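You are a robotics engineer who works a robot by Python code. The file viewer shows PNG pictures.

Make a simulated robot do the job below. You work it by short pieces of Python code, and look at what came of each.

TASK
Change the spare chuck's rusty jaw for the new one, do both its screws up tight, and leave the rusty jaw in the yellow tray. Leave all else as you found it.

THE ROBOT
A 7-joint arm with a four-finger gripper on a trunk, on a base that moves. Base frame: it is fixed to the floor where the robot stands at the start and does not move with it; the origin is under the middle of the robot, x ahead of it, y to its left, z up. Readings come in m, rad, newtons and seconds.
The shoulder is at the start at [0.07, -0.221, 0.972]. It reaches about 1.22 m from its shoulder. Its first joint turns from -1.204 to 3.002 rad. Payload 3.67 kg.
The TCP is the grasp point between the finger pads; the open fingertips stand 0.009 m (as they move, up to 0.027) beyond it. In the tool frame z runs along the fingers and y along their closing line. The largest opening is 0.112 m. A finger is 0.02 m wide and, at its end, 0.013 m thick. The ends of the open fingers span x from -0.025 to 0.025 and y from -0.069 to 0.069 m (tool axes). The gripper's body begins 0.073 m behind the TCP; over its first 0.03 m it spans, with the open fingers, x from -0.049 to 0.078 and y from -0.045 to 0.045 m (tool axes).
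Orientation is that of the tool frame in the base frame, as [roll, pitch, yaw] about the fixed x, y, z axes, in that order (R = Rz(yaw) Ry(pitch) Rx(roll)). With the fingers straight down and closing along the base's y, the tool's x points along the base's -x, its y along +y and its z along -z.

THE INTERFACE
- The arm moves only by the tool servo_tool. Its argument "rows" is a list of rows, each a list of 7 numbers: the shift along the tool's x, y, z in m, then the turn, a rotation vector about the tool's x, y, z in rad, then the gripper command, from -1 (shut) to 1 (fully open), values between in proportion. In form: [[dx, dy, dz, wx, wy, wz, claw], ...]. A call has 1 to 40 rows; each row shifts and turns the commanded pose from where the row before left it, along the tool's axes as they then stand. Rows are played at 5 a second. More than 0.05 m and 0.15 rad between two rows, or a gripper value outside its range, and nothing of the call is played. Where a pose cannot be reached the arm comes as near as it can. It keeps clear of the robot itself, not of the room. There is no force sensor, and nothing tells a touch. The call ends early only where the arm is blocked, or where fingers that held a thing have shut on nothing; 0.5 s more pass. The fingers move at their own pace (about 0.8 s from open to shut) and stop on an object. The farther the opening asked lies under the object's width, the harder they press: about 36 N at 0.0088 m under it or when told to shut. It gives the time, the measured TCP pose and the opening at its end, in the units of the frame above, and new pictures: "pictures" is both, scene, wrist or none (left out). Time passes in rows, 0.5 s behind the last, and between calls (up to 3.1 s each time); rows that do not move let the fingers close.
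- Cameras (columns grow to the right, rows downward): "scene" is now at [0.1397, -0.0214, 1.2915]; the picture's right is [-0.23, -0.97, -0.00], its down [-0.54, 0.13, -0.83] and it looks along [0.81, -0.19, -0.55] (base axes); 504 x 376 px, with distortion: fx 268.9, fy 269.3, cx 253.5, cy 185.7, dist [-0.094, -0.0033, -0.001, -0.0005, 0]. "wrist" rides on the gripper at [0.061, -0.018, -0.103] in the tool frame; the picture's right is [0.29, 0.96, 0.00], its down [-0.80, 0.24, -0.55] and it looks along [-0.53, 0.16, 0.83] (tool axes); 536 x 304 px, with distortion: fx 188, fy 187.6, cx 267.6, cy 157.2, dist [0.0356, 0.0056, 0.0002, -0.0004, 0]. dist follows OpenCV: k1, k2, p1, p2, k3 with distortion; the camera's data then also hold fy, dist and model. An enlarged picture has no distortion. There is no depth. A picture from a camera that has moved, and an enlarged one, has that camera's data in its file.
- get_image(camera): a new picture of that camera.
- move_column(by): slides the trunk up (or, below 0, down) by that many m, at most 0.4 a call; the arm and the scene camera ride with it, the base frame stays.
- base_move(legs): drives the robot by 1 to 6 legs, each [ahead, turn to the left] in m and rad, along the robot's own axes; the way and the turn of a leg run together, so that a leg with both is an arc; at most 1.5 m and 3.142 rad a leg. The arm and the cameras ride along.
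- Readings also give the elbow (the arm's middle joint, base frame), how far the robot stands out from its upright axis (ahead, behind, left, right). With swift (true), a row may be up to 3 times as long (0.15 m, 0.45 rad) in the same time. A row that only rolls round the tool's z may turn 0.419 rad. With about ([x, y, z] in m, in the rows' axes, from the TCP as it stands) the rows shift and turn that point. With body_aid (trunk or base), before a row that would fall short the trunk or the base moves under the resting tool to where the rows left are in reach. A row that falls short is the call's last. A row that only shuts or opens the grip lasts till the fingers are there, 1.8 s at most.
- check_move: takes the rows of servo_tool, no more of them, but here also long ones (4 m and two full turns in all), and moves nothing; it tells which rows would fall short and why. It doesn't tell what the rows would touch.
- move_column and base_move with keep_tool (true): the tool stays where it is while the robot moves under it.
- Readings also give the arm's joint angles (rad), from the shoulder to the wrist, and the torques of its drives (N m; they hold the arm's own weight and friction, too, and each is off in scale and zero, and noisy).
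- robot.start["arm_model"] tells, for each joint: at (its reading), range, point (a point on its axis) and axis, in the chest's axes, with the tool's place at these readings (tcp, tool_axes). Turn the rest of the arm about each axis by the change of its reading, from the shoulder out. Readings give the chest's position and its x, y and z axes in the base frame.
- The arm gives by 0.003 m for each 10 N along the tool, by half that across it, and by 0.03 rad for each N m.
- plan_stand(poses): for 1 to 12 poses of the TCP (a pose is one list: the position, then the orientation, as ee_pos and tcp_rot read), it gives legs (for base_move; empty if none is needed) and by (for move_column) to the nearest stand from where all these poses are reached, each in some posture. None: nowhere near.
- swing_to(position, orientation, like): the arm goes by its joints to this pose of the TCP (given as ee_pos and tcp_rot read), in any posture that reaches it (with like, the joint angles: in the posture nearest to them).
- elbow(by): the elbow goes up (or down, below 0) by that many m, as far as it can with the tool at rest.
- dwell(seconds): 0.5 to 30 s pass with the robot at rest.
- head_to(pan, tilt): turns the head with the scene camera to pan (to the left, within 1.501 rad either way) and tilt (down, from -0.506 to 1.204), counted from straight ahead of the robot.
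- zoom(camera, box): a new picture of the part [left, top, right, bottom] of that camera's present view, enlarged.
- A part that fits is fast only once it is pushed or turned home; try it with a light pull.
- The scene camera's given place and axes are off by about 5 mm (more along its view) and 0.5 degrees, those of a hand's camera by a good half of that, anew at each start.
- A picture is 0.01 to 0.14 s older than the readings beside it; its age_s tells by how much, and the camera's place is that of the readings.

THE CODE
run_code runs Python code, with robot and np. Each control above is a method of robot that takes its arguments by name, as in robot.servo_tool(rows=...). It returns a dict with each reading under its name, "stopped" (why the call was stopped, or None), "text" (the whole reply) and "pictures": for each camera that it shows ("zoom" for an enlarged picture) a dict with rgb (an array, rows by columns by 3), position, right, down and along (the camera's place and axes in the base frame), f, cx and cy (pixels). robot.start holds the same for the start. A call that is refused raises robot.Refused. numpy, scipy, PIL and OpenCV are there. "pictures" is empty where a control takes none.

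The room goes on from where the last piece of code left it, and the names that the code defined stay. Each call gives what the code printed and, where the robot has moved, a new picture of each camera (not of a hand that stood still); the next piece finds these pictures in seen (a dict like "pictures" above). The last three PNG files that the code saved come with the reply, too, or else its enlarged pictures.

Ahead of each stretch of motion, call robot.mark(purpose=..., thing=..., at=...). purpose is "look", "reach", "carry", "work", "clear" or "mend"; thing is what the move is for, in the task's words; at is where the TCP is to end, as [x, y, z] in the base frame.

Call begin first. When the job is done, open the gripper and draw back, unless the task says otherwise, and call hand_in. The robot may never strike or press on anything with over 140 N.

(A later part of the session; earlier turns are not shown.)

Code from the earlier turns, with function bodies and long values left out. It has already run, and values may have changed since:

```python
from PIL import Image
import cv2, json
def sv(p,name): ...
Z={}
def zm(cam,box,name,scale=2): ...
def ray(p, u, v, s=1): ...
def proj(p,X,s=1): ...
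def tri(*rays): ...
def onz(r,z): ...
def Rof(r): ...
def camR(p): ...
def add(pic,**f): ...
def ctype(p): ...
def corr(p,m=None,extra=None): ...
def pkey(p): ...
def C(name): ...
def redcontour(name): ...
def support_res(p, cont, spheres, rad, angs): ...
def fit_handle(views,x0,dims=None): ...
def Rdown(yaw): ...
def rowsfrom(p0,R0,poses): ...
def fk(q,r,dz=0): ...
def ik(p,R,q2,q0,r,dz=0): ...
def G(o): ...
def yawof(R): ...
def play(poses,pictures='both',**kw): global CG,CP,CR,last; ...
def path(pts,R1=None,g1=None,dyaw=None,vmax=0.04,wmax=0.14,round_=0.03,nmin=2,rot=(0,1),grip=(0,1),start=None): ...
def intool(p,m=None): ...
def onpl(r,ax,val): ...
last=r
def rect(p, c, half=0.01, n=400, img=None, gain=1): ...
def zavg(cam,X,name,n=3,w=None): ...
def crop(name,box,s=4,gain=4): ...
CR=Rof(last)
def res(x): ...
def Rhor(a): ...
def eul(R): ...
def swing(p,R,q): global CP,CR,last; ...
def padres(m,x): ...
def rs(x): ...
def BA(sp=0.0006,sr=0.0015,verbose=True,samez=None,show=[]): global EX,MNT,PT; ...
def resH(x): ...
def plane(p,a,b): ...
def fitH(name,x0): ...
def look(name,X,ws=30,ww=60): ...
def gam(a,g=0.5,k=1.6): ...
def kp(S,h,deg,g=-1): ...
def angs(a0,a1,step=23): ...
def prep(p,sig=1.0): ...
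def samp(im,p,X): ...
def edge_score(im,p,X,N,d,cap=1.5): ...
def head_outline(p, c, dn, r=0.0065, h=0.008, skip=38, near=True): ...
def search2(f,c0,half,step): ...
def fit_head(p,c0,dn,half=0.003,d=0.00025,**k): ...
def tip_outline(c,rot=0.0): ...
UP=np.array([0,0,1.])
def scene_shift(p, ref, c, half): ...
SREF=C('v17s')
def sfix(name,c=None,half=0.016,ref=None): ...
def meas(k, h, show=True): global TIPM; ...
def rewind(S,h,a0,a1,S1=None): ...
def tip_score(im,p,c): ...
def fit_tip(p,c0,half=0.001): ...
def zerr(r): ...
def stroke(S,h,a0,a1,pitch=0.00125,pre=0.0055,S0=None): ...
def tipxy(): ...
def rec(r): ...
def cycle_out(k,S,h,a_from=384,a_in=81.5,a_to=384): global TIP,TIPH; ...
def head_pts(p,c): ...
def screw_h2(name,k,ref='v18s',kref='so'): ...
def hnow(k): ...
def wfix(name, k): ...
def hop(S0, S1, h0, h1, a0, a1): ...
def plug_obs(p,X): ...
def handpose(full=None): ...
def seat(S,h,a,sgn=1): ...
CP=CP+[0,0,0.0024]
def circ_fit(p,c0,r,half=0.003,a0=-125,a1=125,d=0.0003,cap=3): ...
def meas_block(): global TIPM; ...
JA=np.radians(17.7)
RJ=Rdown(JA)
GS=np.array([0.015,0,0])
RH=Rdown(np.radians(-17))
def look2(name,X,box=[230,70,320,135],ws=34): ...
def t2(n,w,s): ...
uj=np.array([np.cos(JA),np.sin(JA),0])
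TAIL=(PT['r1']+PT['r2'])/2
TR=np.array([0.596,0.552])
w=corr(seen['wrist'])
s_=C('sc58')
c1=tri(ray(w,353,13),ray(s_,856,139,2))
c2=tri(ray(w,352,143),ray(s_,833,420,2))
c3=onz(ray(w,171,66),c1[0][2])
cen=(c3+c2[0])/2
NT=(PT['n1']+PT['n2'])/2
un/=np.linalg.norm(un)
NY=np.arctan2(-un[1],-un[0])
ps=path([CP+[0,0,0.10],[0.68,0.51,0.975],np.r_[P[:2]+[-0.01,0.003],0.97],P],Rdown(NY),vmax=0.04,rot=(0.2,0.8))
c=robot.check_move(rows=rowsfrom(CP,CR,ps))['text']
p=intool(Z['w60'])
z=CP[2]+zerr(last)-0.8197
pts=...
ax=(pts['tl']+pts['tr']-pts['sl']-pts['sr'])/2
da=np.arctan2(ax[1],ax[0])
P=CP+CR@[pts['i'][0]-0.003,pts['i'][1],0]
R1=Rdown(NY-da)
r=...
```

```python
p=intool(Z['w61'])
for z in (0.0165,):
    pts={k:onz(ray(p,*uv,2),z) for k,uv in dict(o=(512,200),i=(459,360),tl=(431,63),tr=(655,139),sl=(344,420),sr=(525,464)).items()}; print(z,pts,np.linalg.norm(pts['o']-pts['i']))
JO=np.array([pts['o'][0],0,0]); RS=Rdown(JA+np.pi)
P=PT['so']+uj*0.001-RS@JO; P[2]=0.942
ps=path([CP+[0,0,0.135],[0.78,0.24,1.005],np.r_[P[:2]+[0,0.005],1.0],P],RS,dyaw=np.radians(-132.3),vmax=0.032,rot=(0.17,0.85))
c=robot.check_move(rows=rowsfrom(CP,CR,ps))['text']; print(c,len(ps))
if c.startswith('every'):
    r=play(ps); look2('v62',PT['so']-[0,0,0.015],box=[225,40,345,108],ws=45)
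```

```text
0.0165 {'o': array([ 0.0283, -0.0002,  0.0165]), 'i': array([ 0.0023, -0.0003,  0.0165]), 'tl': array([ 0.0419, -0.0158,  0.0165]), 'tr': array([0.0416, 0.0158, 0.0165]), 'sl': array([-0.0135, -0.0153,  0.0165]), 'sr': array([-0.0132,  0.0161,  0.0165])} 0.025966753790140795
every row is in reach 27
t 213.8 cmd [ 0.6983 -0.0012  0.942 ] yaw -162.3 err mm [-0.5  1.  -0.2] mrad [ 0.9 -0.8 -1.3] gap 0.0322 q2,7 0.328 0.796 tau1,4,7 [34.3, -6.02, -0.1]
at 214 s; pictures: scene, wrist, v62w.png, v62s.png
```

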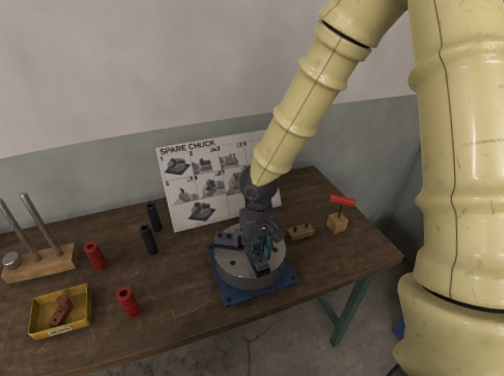

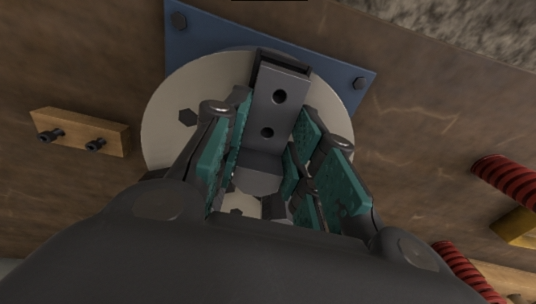

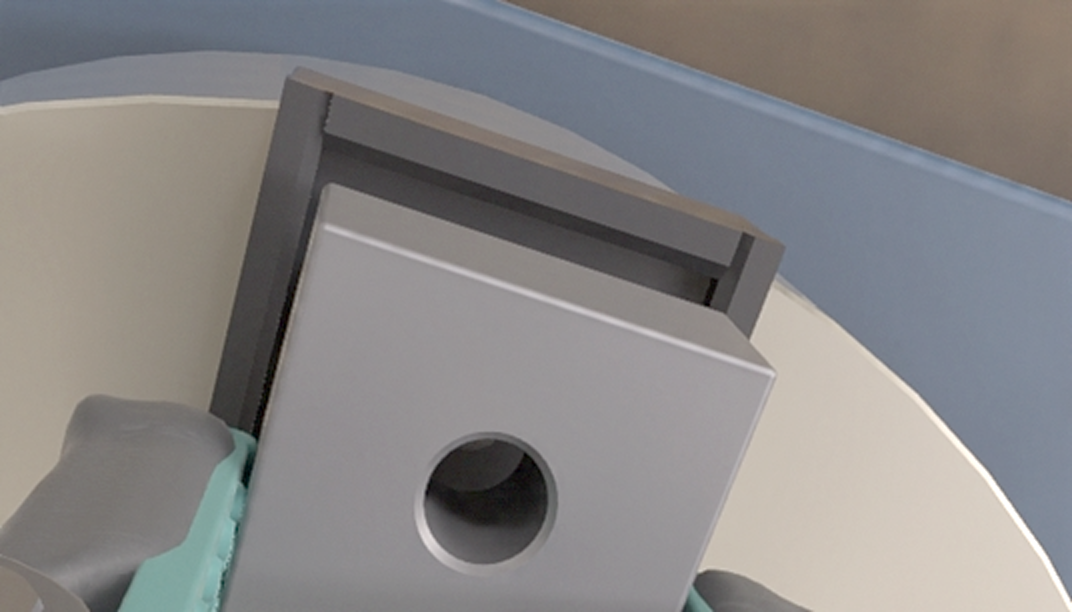

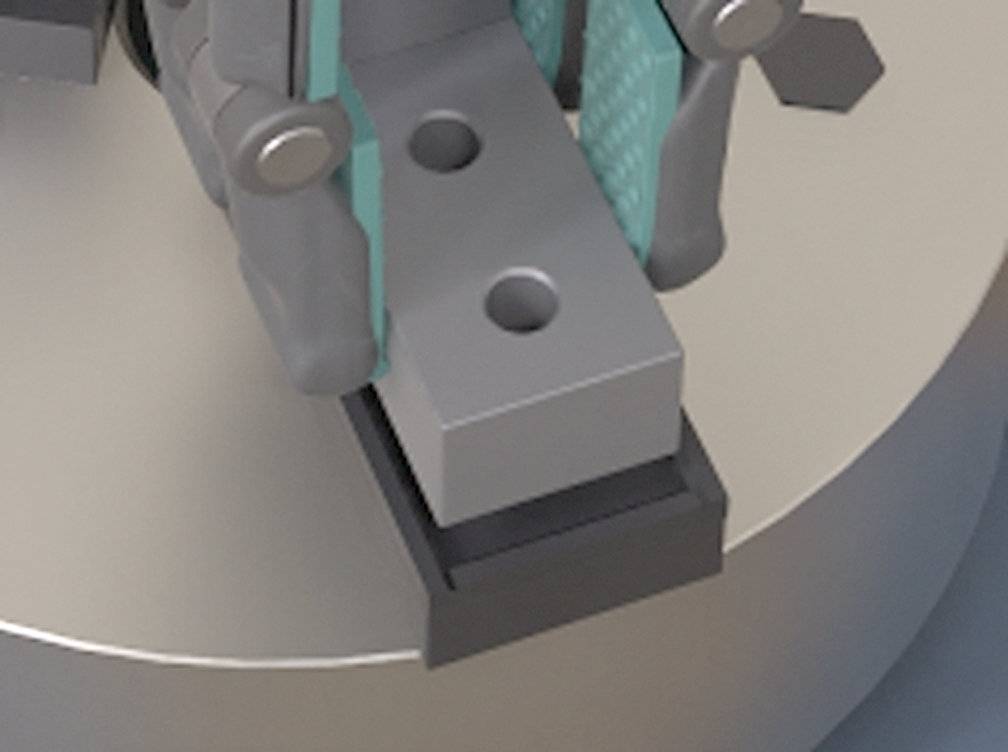

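```python
vj=np.array([-uj[1],uj[0],0]); J=lambda X:np.round(np.array([(X-TAIL)@uj,(X-TAIL)@vj,X[2]-0.9157])*1e3,2)
for nm,w,s in [('seatR',(286,79),(727,494)),('seatL',(785,244),(429,597)),('wallR',(323,134),(689,492)),('jawbR',(327,183),(679,452)),('jawbL',(727,314),(443,526)),('jawtR',(323,224),(683,353)),('jawtL',(775,374),(443,428)),('hole',(487,503),(521,300))]:
    X,e=t2('v62',w,s); print(nm,J(X),e)
p=C('v62w'); print('rail',J(onz(ray(p,286,79,2),0.9)),J(onz(ray(p,210,410,2),0.9)),'jaw side',J(onz(ray(p,775,374,2),0.9255)),J(onz(ray(p,688,600,2),0.9255)))
p=C('v17w'); print('old',J(onz(ray(p,246,33,2),0.9)),J(onz(ray(p,294,92,2),0.9157)),J(onz(ray(p,286,45,2),0.898)))
```

```text
seatR [ -5.61 -18.99 -12.72] [0.0001, 0.0001]
seatL [ -5.78  20.54 -13.78] [0.0, 0.0]
wallR [ -2.76 -15.34 -14.3 ] [0.0001, 0.0001]
jawbR [ -0.48 -14.44  -8.67] [0.0002, 0.0002]
jawbL [-0.58 16.84 -8.16] [0.0001, 0.0001]
jawtR [ -0.44 -14.2   10.98] [0.0002, 0.0002]
jawtL [-0.21 16.91 10.75] [0.0001, 0.0001]
hole [13.08  1.35 11.63] [0.0001, 0.0001]
rail [ -5.36 -19.   -15.7 ] [ 19.16 -18.95 -15.7 ] jaw side [-0.02 17.23  9.8 ] [15.89 17.53  9.8 ]
old [ -4.09  17.36 -15.7 ] [ 0.05 15.67  0.  ] [ -1.56  15.83 -17.7 ]
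at 214 s; pictures: none, as the robot has not moved
```

```python
P=CP-vj*0.0005-uj*0.0004
r=play([(np.r_[P[:2],z],CR,-1) for z in (0.940,0.9375,0.9355,0.9335,0.9318,0.9303)]); print(zerr(r))
look2('v63',PT['so']-[0,0,0.015],box=[225,40,345,108],ws=45)
```

```text
t 215.0 cmd [ 0.698  -0.0018  0.9303] yaw -162.3 err mm [-0.6  0.9  3.3] mrad [ 2.8 -0.2 -1.3] gap 0.0322 q2,7 0.319 0.799 tau1,4,7 [30.63, -6.08, -0.22]
0.0030658781216202913
at 215 s; pictures: scene, wrist, v63w.png, v63s.png
```

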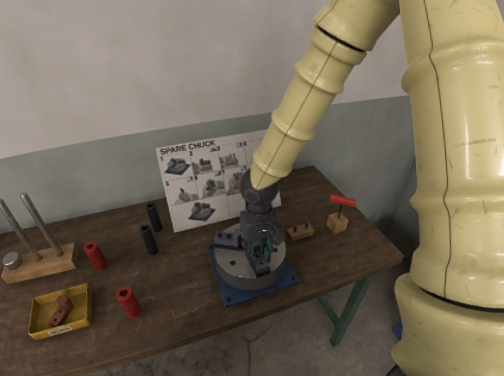

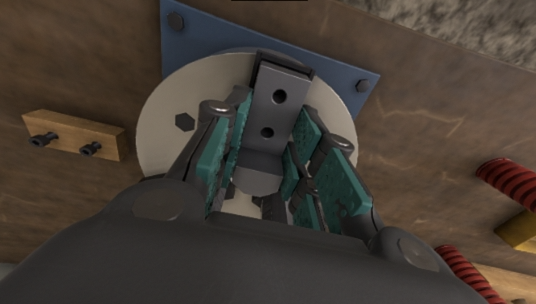

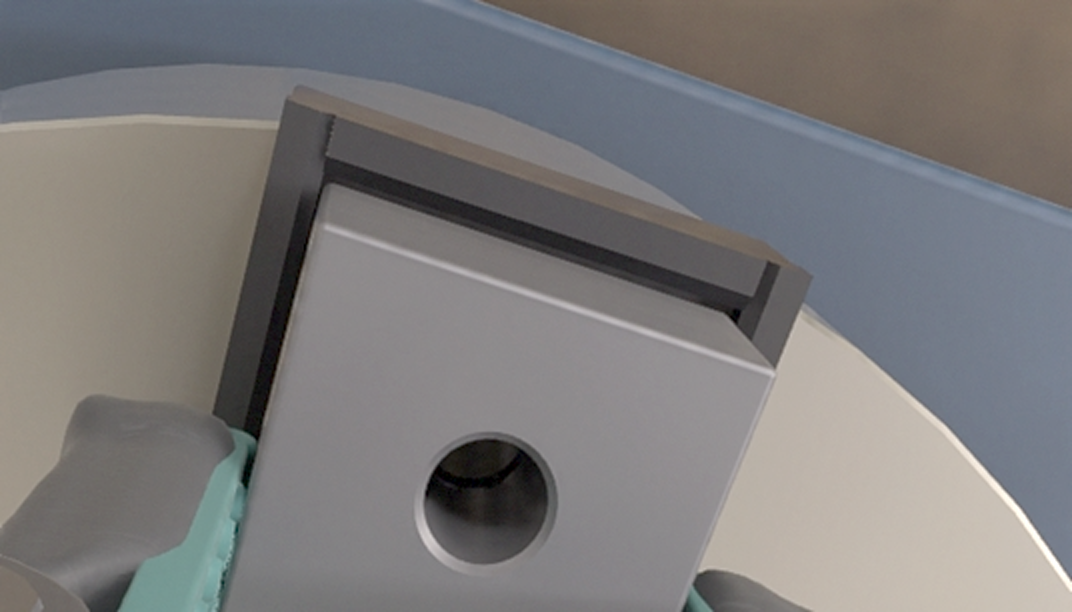

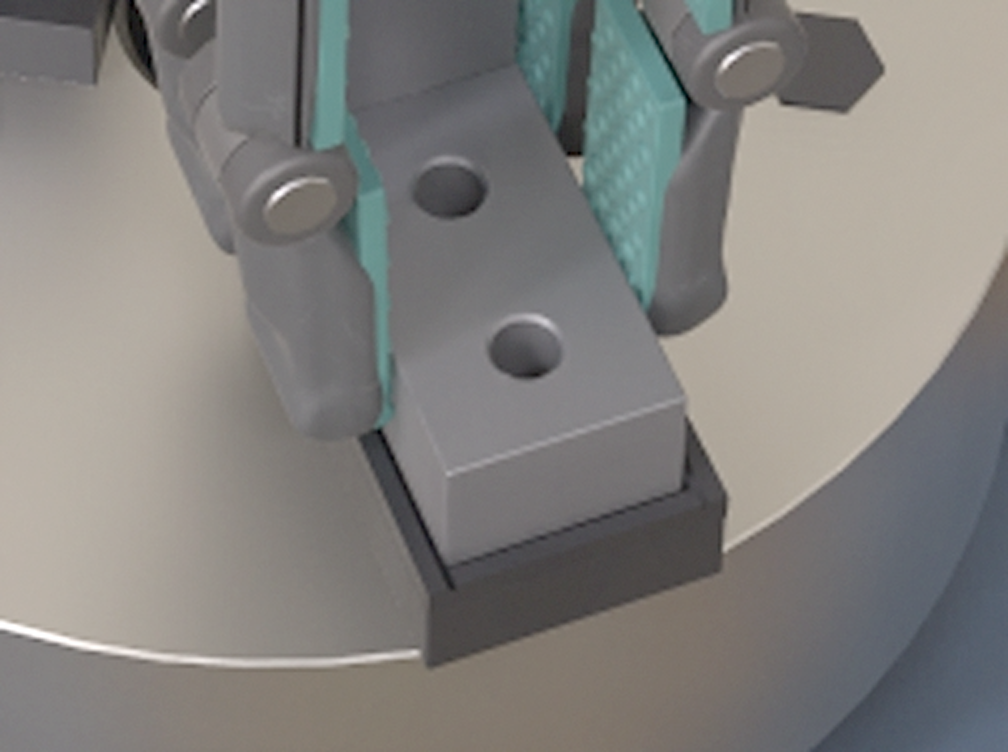

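```python
for nm,w,s in [('seatR',(287,98),(727,494)),('seatL',(813,276),(429,597)),('jawtR',(323,224),(686,396)),('jawtL',(775,374),(449,473)),('hole',(487,503),(526,346))]:
    X,e=t2('v63',w,s); print(nm,J(X),e)
for nm,w,s in [('seatL',(246,33),(415,674)),('jawtL',(294,92),(437,554)),('jawtR',(368,544),(675,477))]:
    X,e=t2('v17',w,s); print('old',nm,J(X),e)
SEATC=np.array([0.649,-0.018,0.885])
q=sfix('v63s',np.array([0.645,-0.019,0.885]),0.022); c=TAIL+uj*0.004
A=gam(rect(SREF,c,0.033,500));B=gam(rect(q,c,0.033,500))
def edg(I): 
    I=cv2.GaussianBlur(I.astype(np.float32),(0,0),1.5); return np.clip(np.sqrt((cv2.Sobel(I,-1,1,0)**2+cv2.Sobel(I,-1,0,1)**2).sum(2))*4,0,255).astype(np.uint8)
Image.fromarray(np.hstack([A,B,np.stack([edg(A),edg(B),edg(B)],2)])).save('r.png')
```

```text
seatR [ -4.54 -18.54 -14.27] [0.0011, 0.0011]
seatL [ -4.77  21.16 -14.45] [0.0011, 0.0011]
jawtR [  0.09 -14.28   1.67] [0.0012, 0.0012]
jawtL [ 0.02 16.81  1.95] [0.0011, 0.0011]
hole [13.27  1.31  2.72] [0.001, 0.001]
old seatL [ -3.98  18.62 -16.73] [0.0014, 0.0014]
old jawtL [ 0.06 15.73 -0.02] [0.0001, 0.0001]
old jawtR [ -0.06 -15.65   0.34] [0.0, 0.0]
at 215 s; pictures: r.png
```

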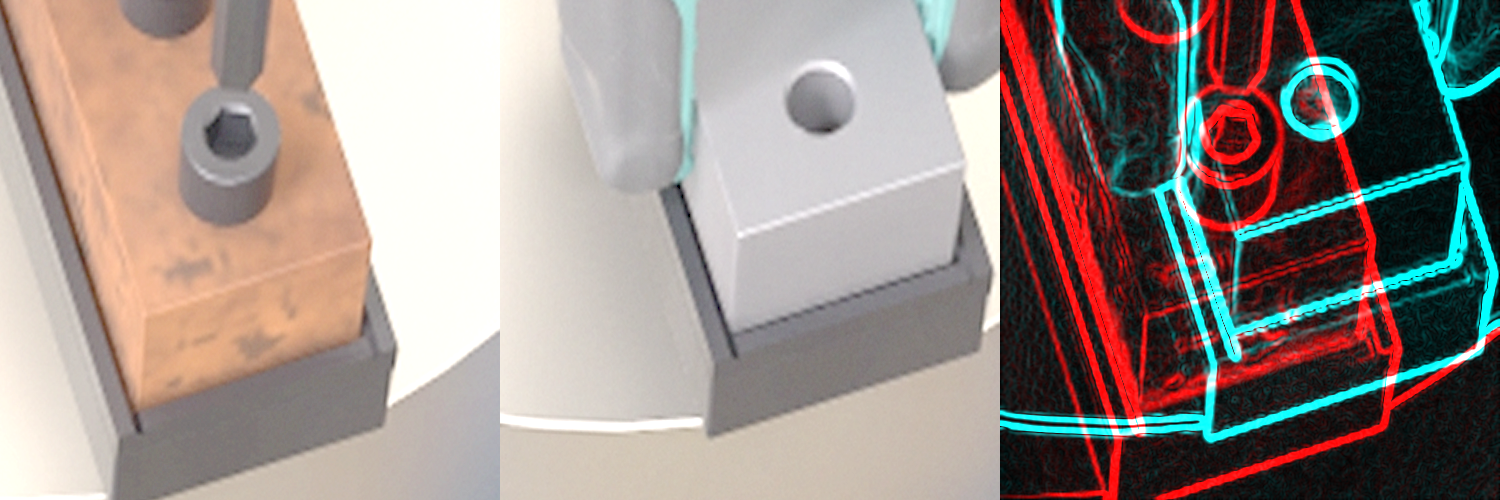

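```python
P=CP.copy()
robot.mark(purpose='work',thing='new jaw, pushed home in its seat',at=(P-uj*0.0012).tolist())
r=play([(P-uj*a+UP*z,CR,-1) for a,z in ((0.0005,0.0015),(0.0012,0.0018),(0.0016,0.0018),(0.0014,0.001))]); print(zerr(r))
look2('v64',PT['so']-[0,0,0.015],box=[225,40,345,108],ws=45)
```

```text
t 215.9 cmd [ 0.6967 -0.0022  0.9313] yaw -162.3 err mm [1.3 0.6 0.2] mrad [ 0.9 -0.8 -0.3] gap 0.0322 q2,7 0.319 0.799 tau1,4,7 [32.94, -3.46, -0.15]
0.0010464024379925885
at 216 s; pictures: scene, wrist, v64w.png, v64s.png
```

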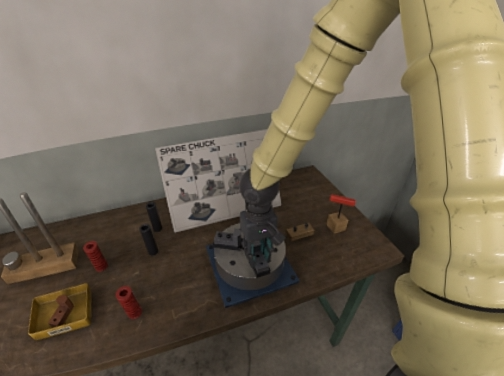

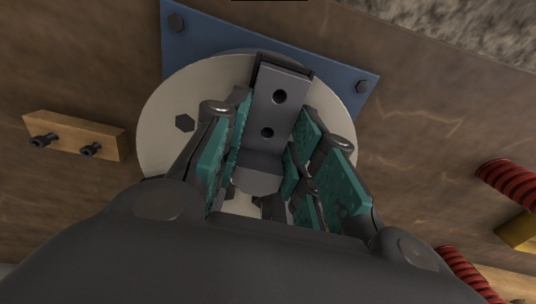

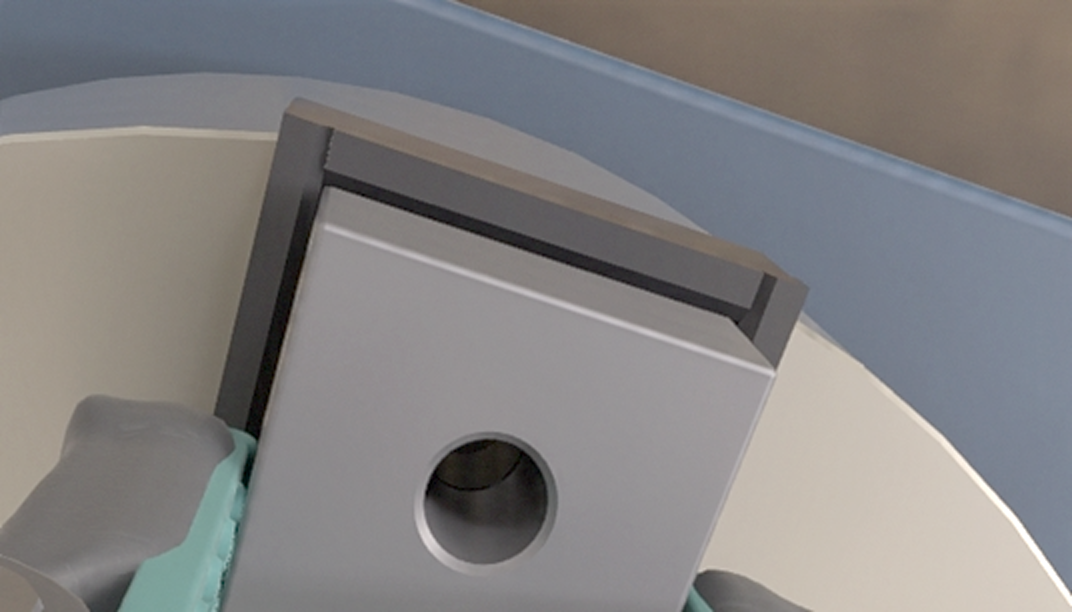

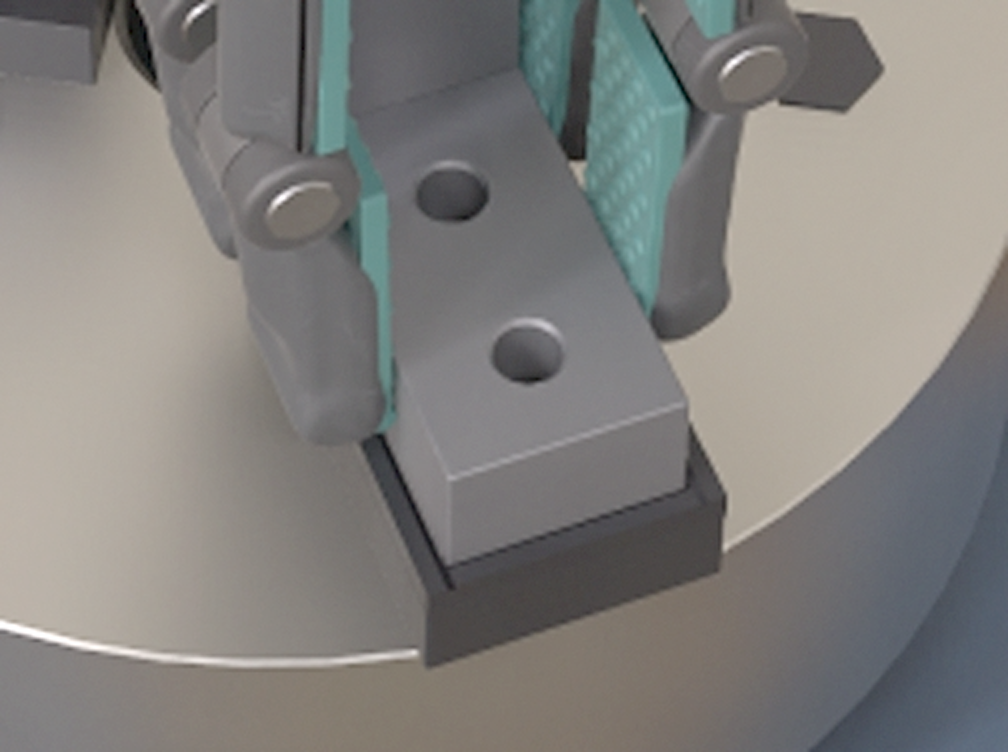

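```python
robot.mark(purpose='clear',thing='new jaw',at=(CP+[0,0,0.05]).tolist())
play([(CP+uj*0.0005,CR,G(0.046))],pictures=None)
P=np.r_[PT['hL'][:2],0.875]-RH@GS
ps=path([CP+[0,0,0.062],[0.80,-0.115,0.985],np.r_[P[:2],0.94],P],RH,G(0.024),dyaw=np.radians(145.3),vmax=0.035,wmax=0.148,rot=(0.12,0.88),grip=(0.2,0.8),round_=0.02)
c=robot.check_move(rows=rowsfrom(CP,CR,ps))['text']; print(c,len(ps))
if c.startswith('every'):
    robot.mark(purpose='reach',thing='screw for the inner hole',at=[P[0],P[1],0.855])
    r=play(ps); zavg('scene',PT['si'],'sc65',n=2,w=60); look2('v65',PT['hL']+[0,0,0.01])
```

```text
t 216.7 cmd [ 0.6972 -0.0021  0.9313] yaw -162.3 err mm [-1.2 -0.1  0. ] mrad [ 2.8 -0.2 -0.3] gap 0.0462 q2,7 0.316 0.799 tau1,4,7 [33.46, -5.04, -0.04]
every row is in reach 26
t 223.0 cmd [ 0.8546 -0.1388  0.875 ] yaw -17.0 err mm [0.3 1.1 0. ] mrad [ 0.6  4.  -3.3] gap 0.0242 q2,7 0.995 -1.81 tau1,4,7 [31.98, -3.9, -0.13]
at 223 s; pictures: scene, wrist, sc65.png, v65w.png, v65s.png
```

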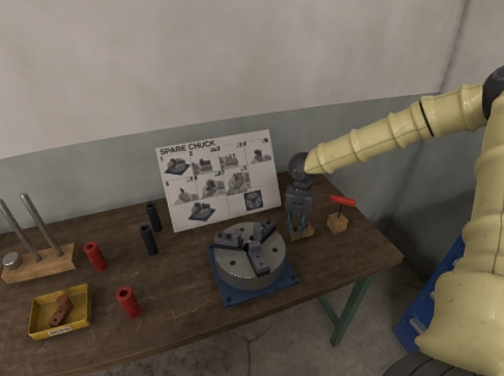

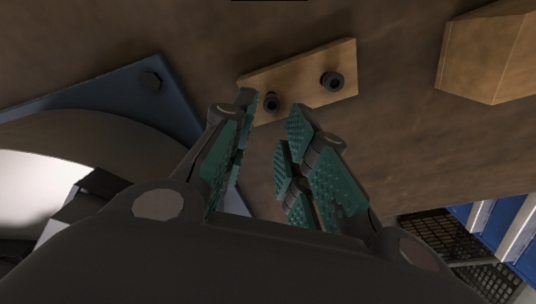

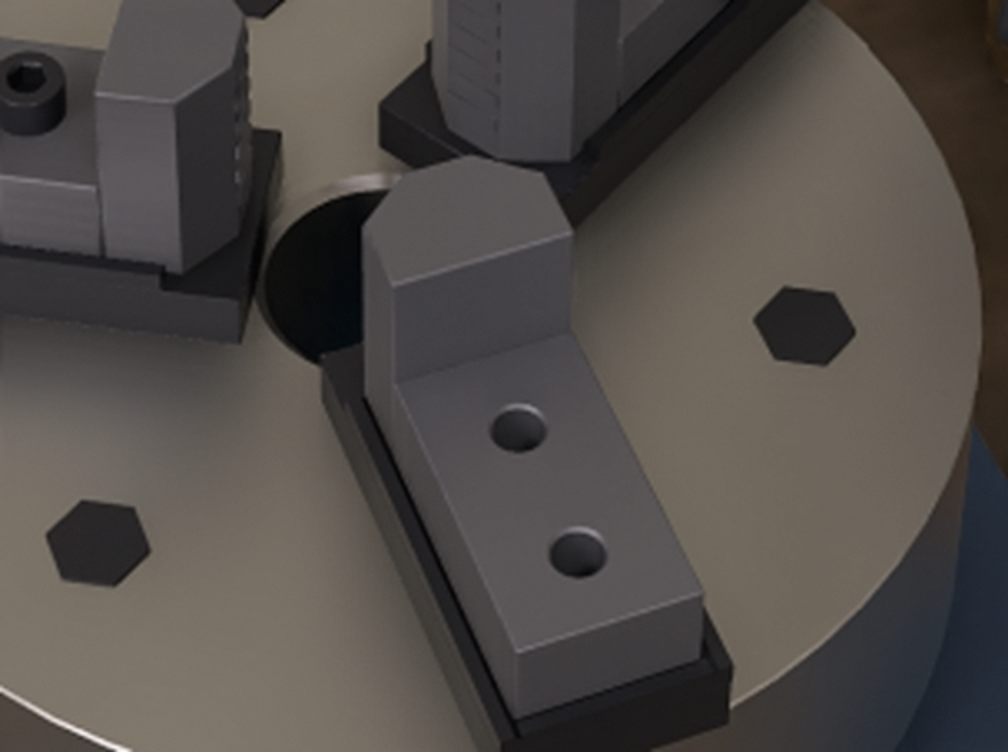

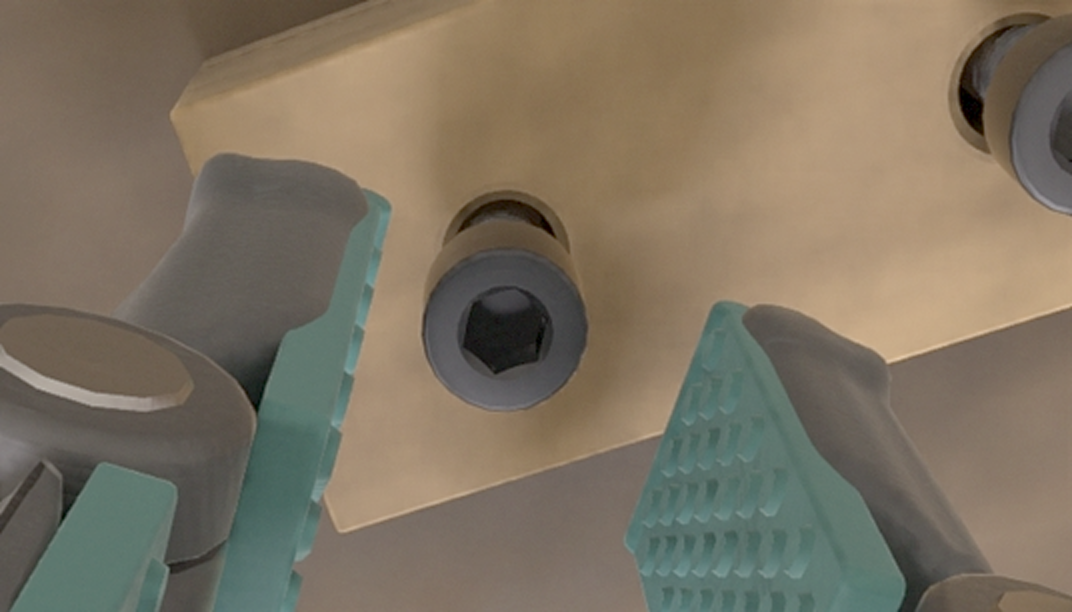

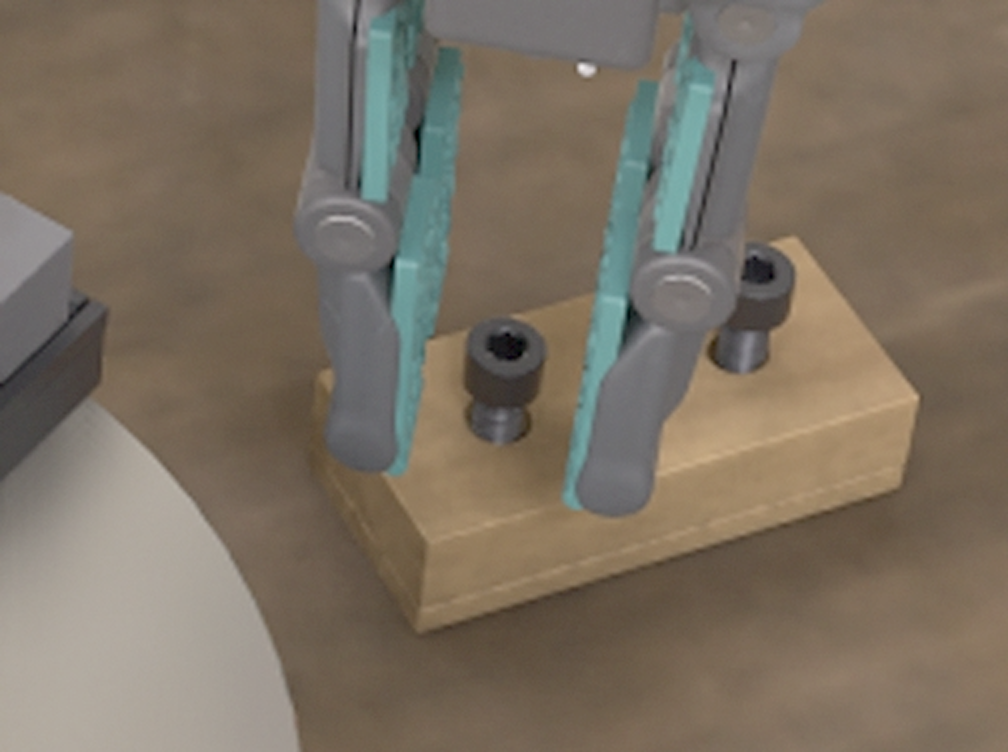

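```python
p=intool(Z['v65w']); z=CP[2]+zerr(last)-0.8385; a=onz(ray(p,505,329,2),z); print(a,onz(ray(p,507,251,2),z+0.017),t2('v65',(505,329),(505,345)),np.linalg.norm(onz(ray(p,422,329,2),z)-onz(ray(p,588,329,2),z)))
def fetch_screw(a,k):
    P=CP+CR@np.r_[(a-GS)[:2],0]; P[2]=0.8555
    r=play(path([P],vmax=0.008)+[(P,CR,G(0.021)),(P,CR,-1)],pictures='wrist')
    if not 0.011<r['finger_gap']<0.015: return
    q=zm('wrist',[230,70,320,135],'wg'); hd,sc=fit_head(intool(q),[0.015,0,0.017],UP); print('head',hd,sc)
    Q=np.r_[PT[k][:2],0.9157+0.009]-RJ@np.array([hd[0],0,0.050])-uj*0.0008
    ps=[(P+[0,0,z],CR,-1) for z in (0.003,0.009,0.02)]
    ps+=path([P+[0,0,0.085],[0.78,-0.125,0.995],np.r_[Q[:2]+[-0.002,-0.008],0.997],Q],RJ,vmax=0.03,rot=(0.15,0.85),start=ps[-1],round_=0.025)
    robot.mark(purpose='carry',thing='screw to the new jaw',at=[Q[0],Q[1],0.946])
    return play(ps)
r=fetch_screw(a,'si'); look2('v66',PT['si'])
```

```text
[ 0.0157 -0.0006  0.0367] [ 0.0171 -0.0006  0.0537] (array([ 0.868 , -0.1427,  0.8407]), [0.0007, 0.0007]) 0.013052368609994964
t 224.9 cmd [ 0.8555 -0.1384  0.8555] yaw -17.0 err mm [-2.   1.3  0.3] mrad [ 0.3 -1.1 -3.3] gap 0.0134 q2,7 0.983 -1.794 tau1,4,7 [32.85, -3.46, -0.18]
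head [0.0181 0.0016 0.017 ] 0.6419805973088112
t 228.7 cmd [ 0.6772 -0.008   0.9747] yaw 17.7 err mm [-1.3  0.4  0.4] mrad [ 0.3  1.1 -4.9] gap 0.0134 q2,7 0.855 -1.946 tau1,4,7 [28.6, -4.35, -0.13]
at 229 s; pictures: scene, wrist, wg.png, v66w.png, v66s.png
```

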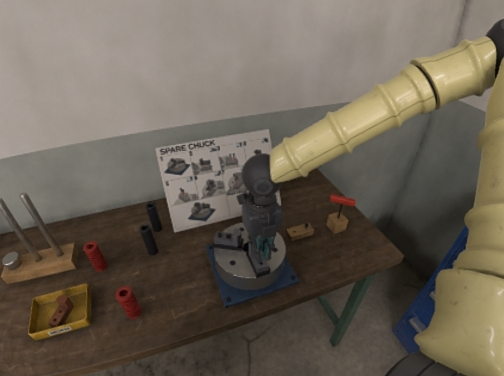

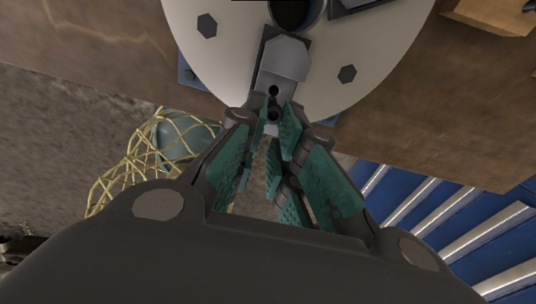

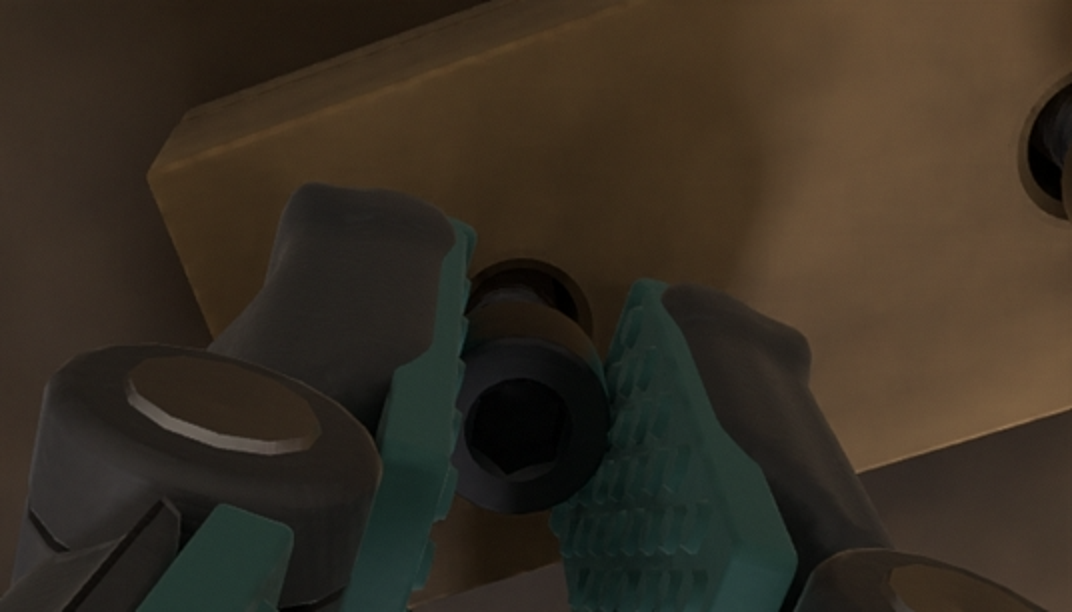

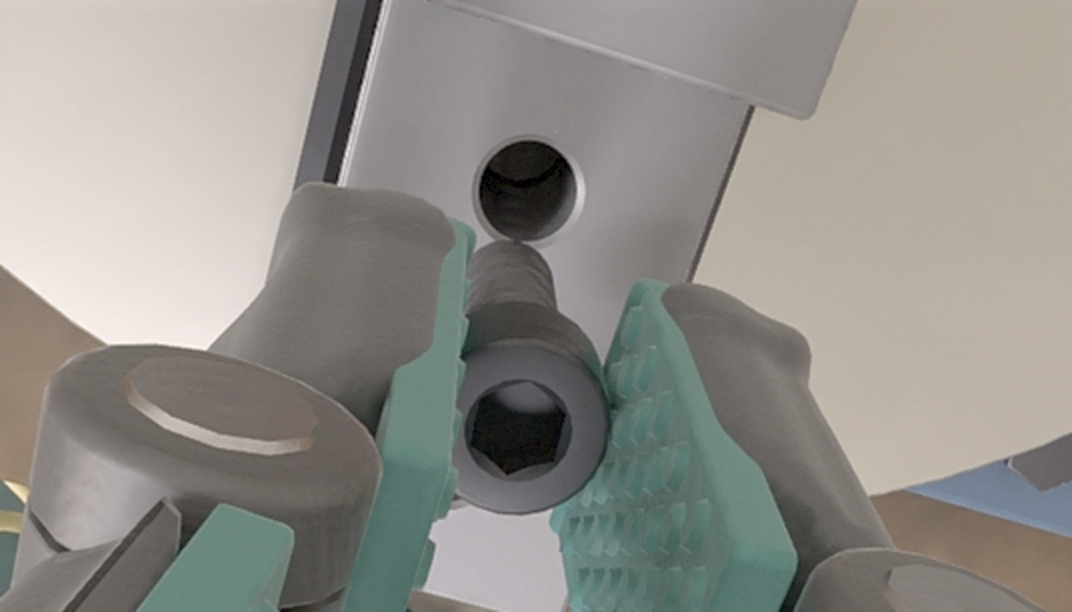

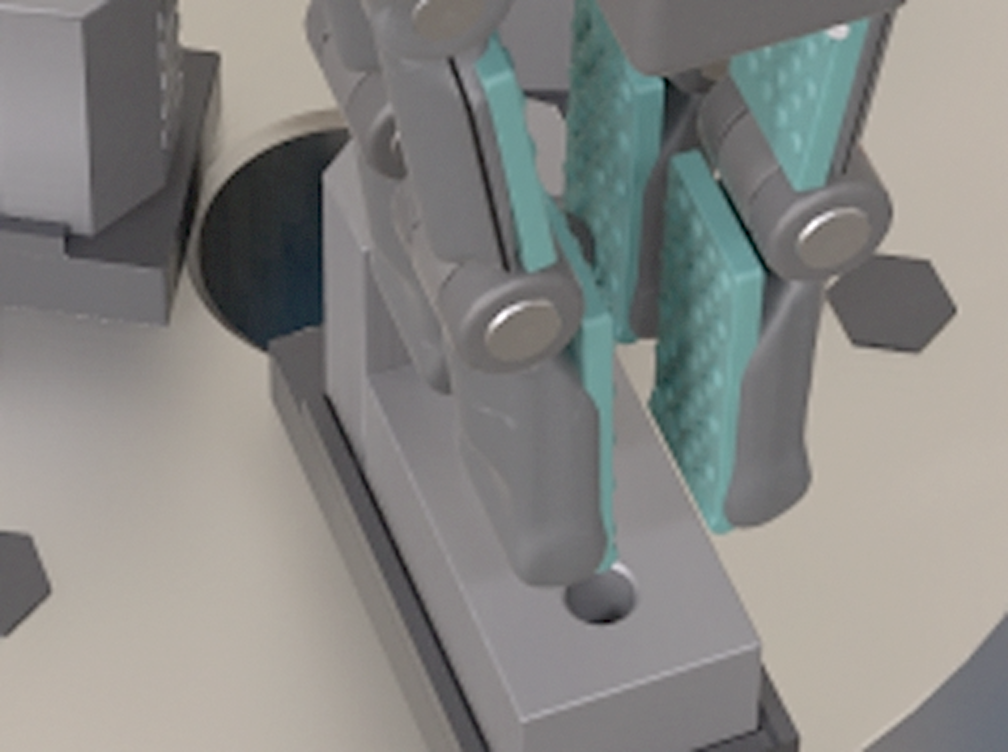

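```python
p=intool(Z['v66w']); z=CP[2]+zerr(last)-0.9157
ho=onz(ray(p,528,189,2),z); ti=onz(ray(p,508,284,2),0.0488); he=onz(ray(p,520,427,2),0.0165); print(ho,ti,he)
d=CR@(ho-ti); P=CP+d*[0.8,0.8,1]+[0,0,0.0025]
r=play([(CP+(P-CP)*np.array(f),CR,-1) for f in ([0.5,0.5,0.2],[1,1,0.55],[1,1,0.85],[1,1,1])],pictures='wrist')
def lookw(name,box=[245,78,305,112]):
    q=zm('wrist',box,name); Image.fromarray(cv2.resize(gam(q['rgb'],0.6,1.15),None,fx=2,fy=2,interpolation=cv2.INTER_CUBIC)).save(name+'.png'); return intool(q)
p=lookw('v67w'); z=CP[2]+zerr(last)-0.9157; print(z,circ_fit(p,[0.0155,0,z],0.0049,a0=-70,a1=110,d=0.00015,cap=1),proj(p,[[ti[0],ti[1],z]],2))
```

```text
[0.0214 0.0002 0.0591] [ 0.0158 -0.0002  0.0488] [0.0155 0.0001 0.0165]
t 229.7 cmd [ 0.6815 -0.0069  0.9669] yaw 17.7 err mm [-1.3  1.8  0.4] mrad [-0.3  3.  -4.9] gap 0.0134 q2,7 0.848 -1.946 tau1,4,7 [29.79, -3.45, -0.15]
0.05134712202145775 (array([ 0.0156, -0.0005,  0.0513]), np.float64(0.8698839649709207)) [[481.0529 382.3393]]
at 230 s; pictures: scene, wrist, v67w.png
```

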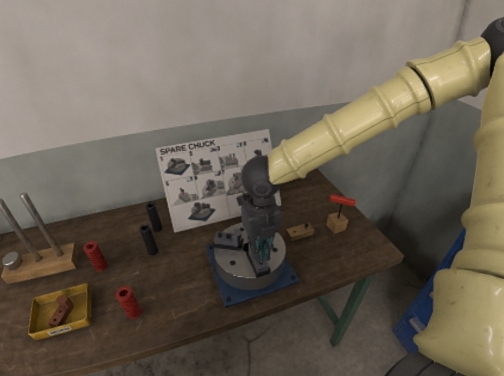

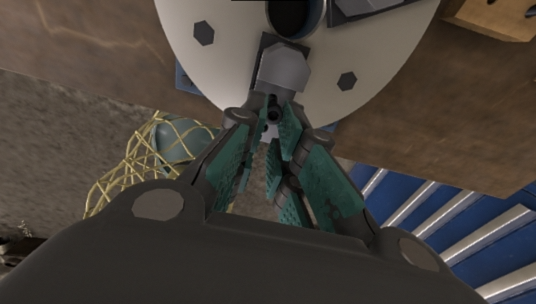

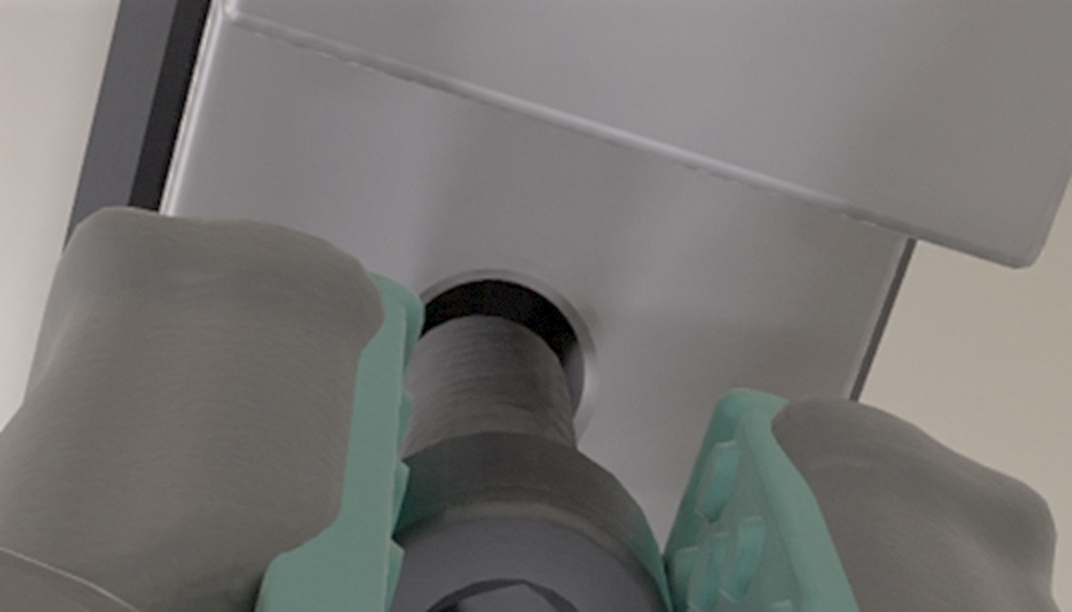

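```python
def drop_screw(dxy):
    P=CP+CR@np.r_[dxy,0]; z0=0.9157+0.0488
    r=play([(np.r_[P[:2],z0+z],CR,-1) for z in (0.0012,-0.0005,-0.0025,-0.005)],pictures='wrist'); e=zerr(r); print(e)
    if e<0.0025:
        r=play([(np.r_[P[:2],z],CR,-1) for z in (0.956,0.952,0.9485,0.9462,0.9442)],pictures='wrist'); print('TCP z',CP[2]+zerr(r))
    return r
r=drop_screw([0.0005,0.0003]); look2('v68',PT['si'])
```

```text
t 230.8 cmd [ 0.682  -0.007   0.9595] yaw 17.7 err mm [-1.1  0.8  0.2] mrad [ 0.3  1.1 -2.9] gap 0.0134 q2,7 0.843 -1.939 tau1,4,7 [29.33, -3.61, -0.19]
0.0005849569133778987
t 232.0 cmd [ 0.682  -0.007   0.9442] yaw 17.7 err mm [-0.4  1.1  1.4] mrad [ 0.3  1.1 -2.9] gap 0.0134 q2,7 0.841 -1.92 tau1,4,7 [27.22, -1.43, -0.22]
TCP z 0.9455849569133778
at 232 s; pictures: scene, wrist, v68w.png, v68s.png
```

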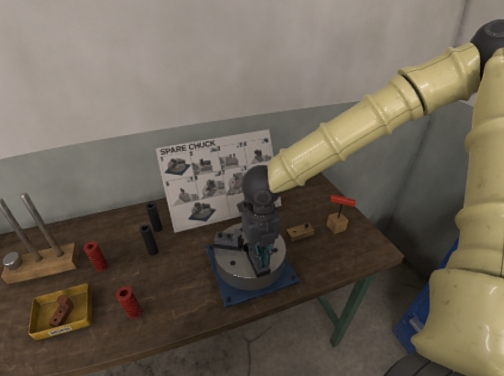

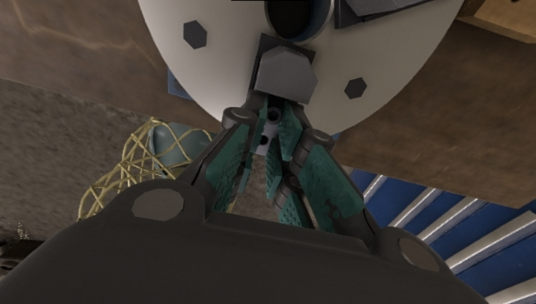

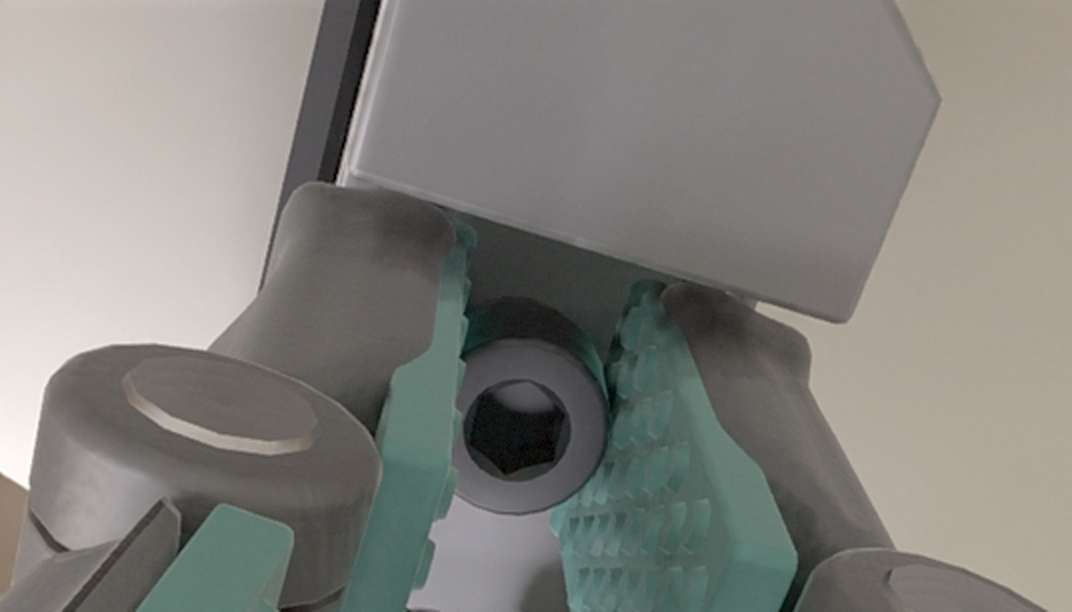

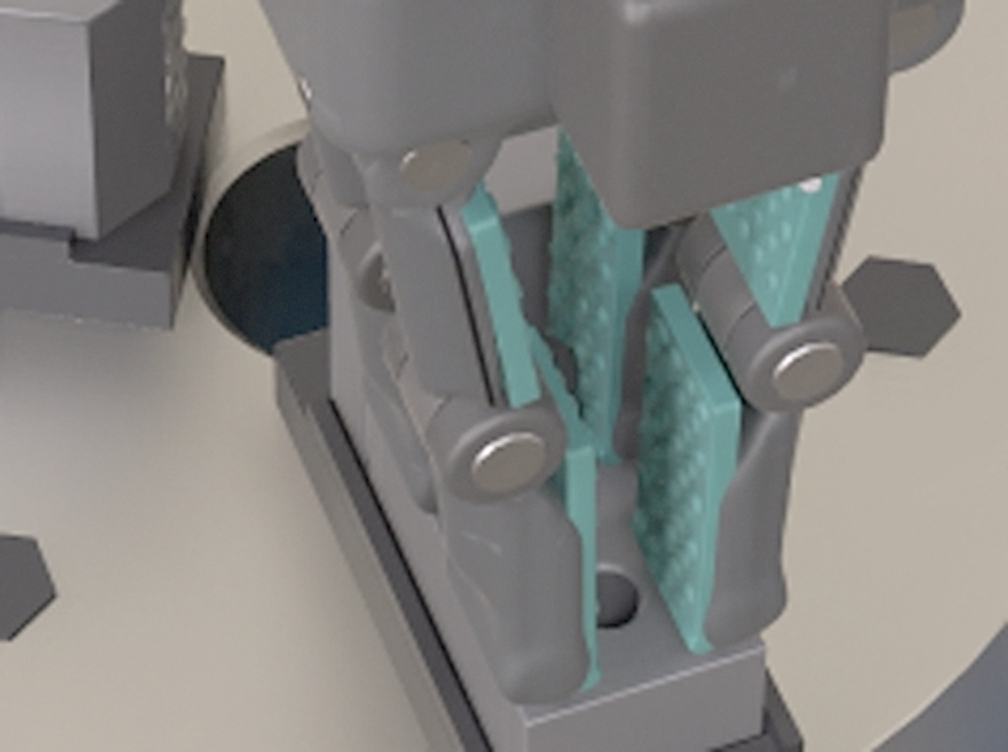

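```python
robot.mark(purpose='clear',thing='inner screw',at=(CP+[0,0,0.04]).tolist())
play([(CP+[0,0,0.0005],CR,G(0.024))],pictures=None)
P=np.r_[PT['hR'][:2]+[0.0005,-0.0008],0.875]-RH@GS
ps=path([CP+[0,0,0.045],[0.80,-0.14,0.975],np.r_[P[:2],0.93],P],RH,vmax=0.04,rot=(0.15,0.85),round_=0.02)
robot.mark(purpose='reach',thing='screw for the outer hole',at=[P[0],P[1],0.855])
r=play(ps); zavg('scene',PT['si'],'sc69',n=2,w=40); look2('v69',PT['hR']+[0,0,0.01])
```

```text
t 232.7 cmd [ 0.682  -0.007   0.9447] yaw 17.7 err mm [-0.3  0.2  0.4] mrad [ 0.9 -0.8 -2.9] gap 0.0234 q2,7 0.843 -1.92 tau1,4,7 [29.98, -3.36, -0.13]
t 235.6 cmd [ 0.8689 -0.1815  0.875 ] yaw -17.0 err mm [-1.7 -0.2  0.8] mrad [ 3.4  2.1 -3.3] gap 0.0234 q2,7 1.068 -1.895 tau1,4,7 [29.98, -3.28, -0.15]
at 236 s; pictures: scene, wrist, sc69.png, v69w.png, v69s.png
```

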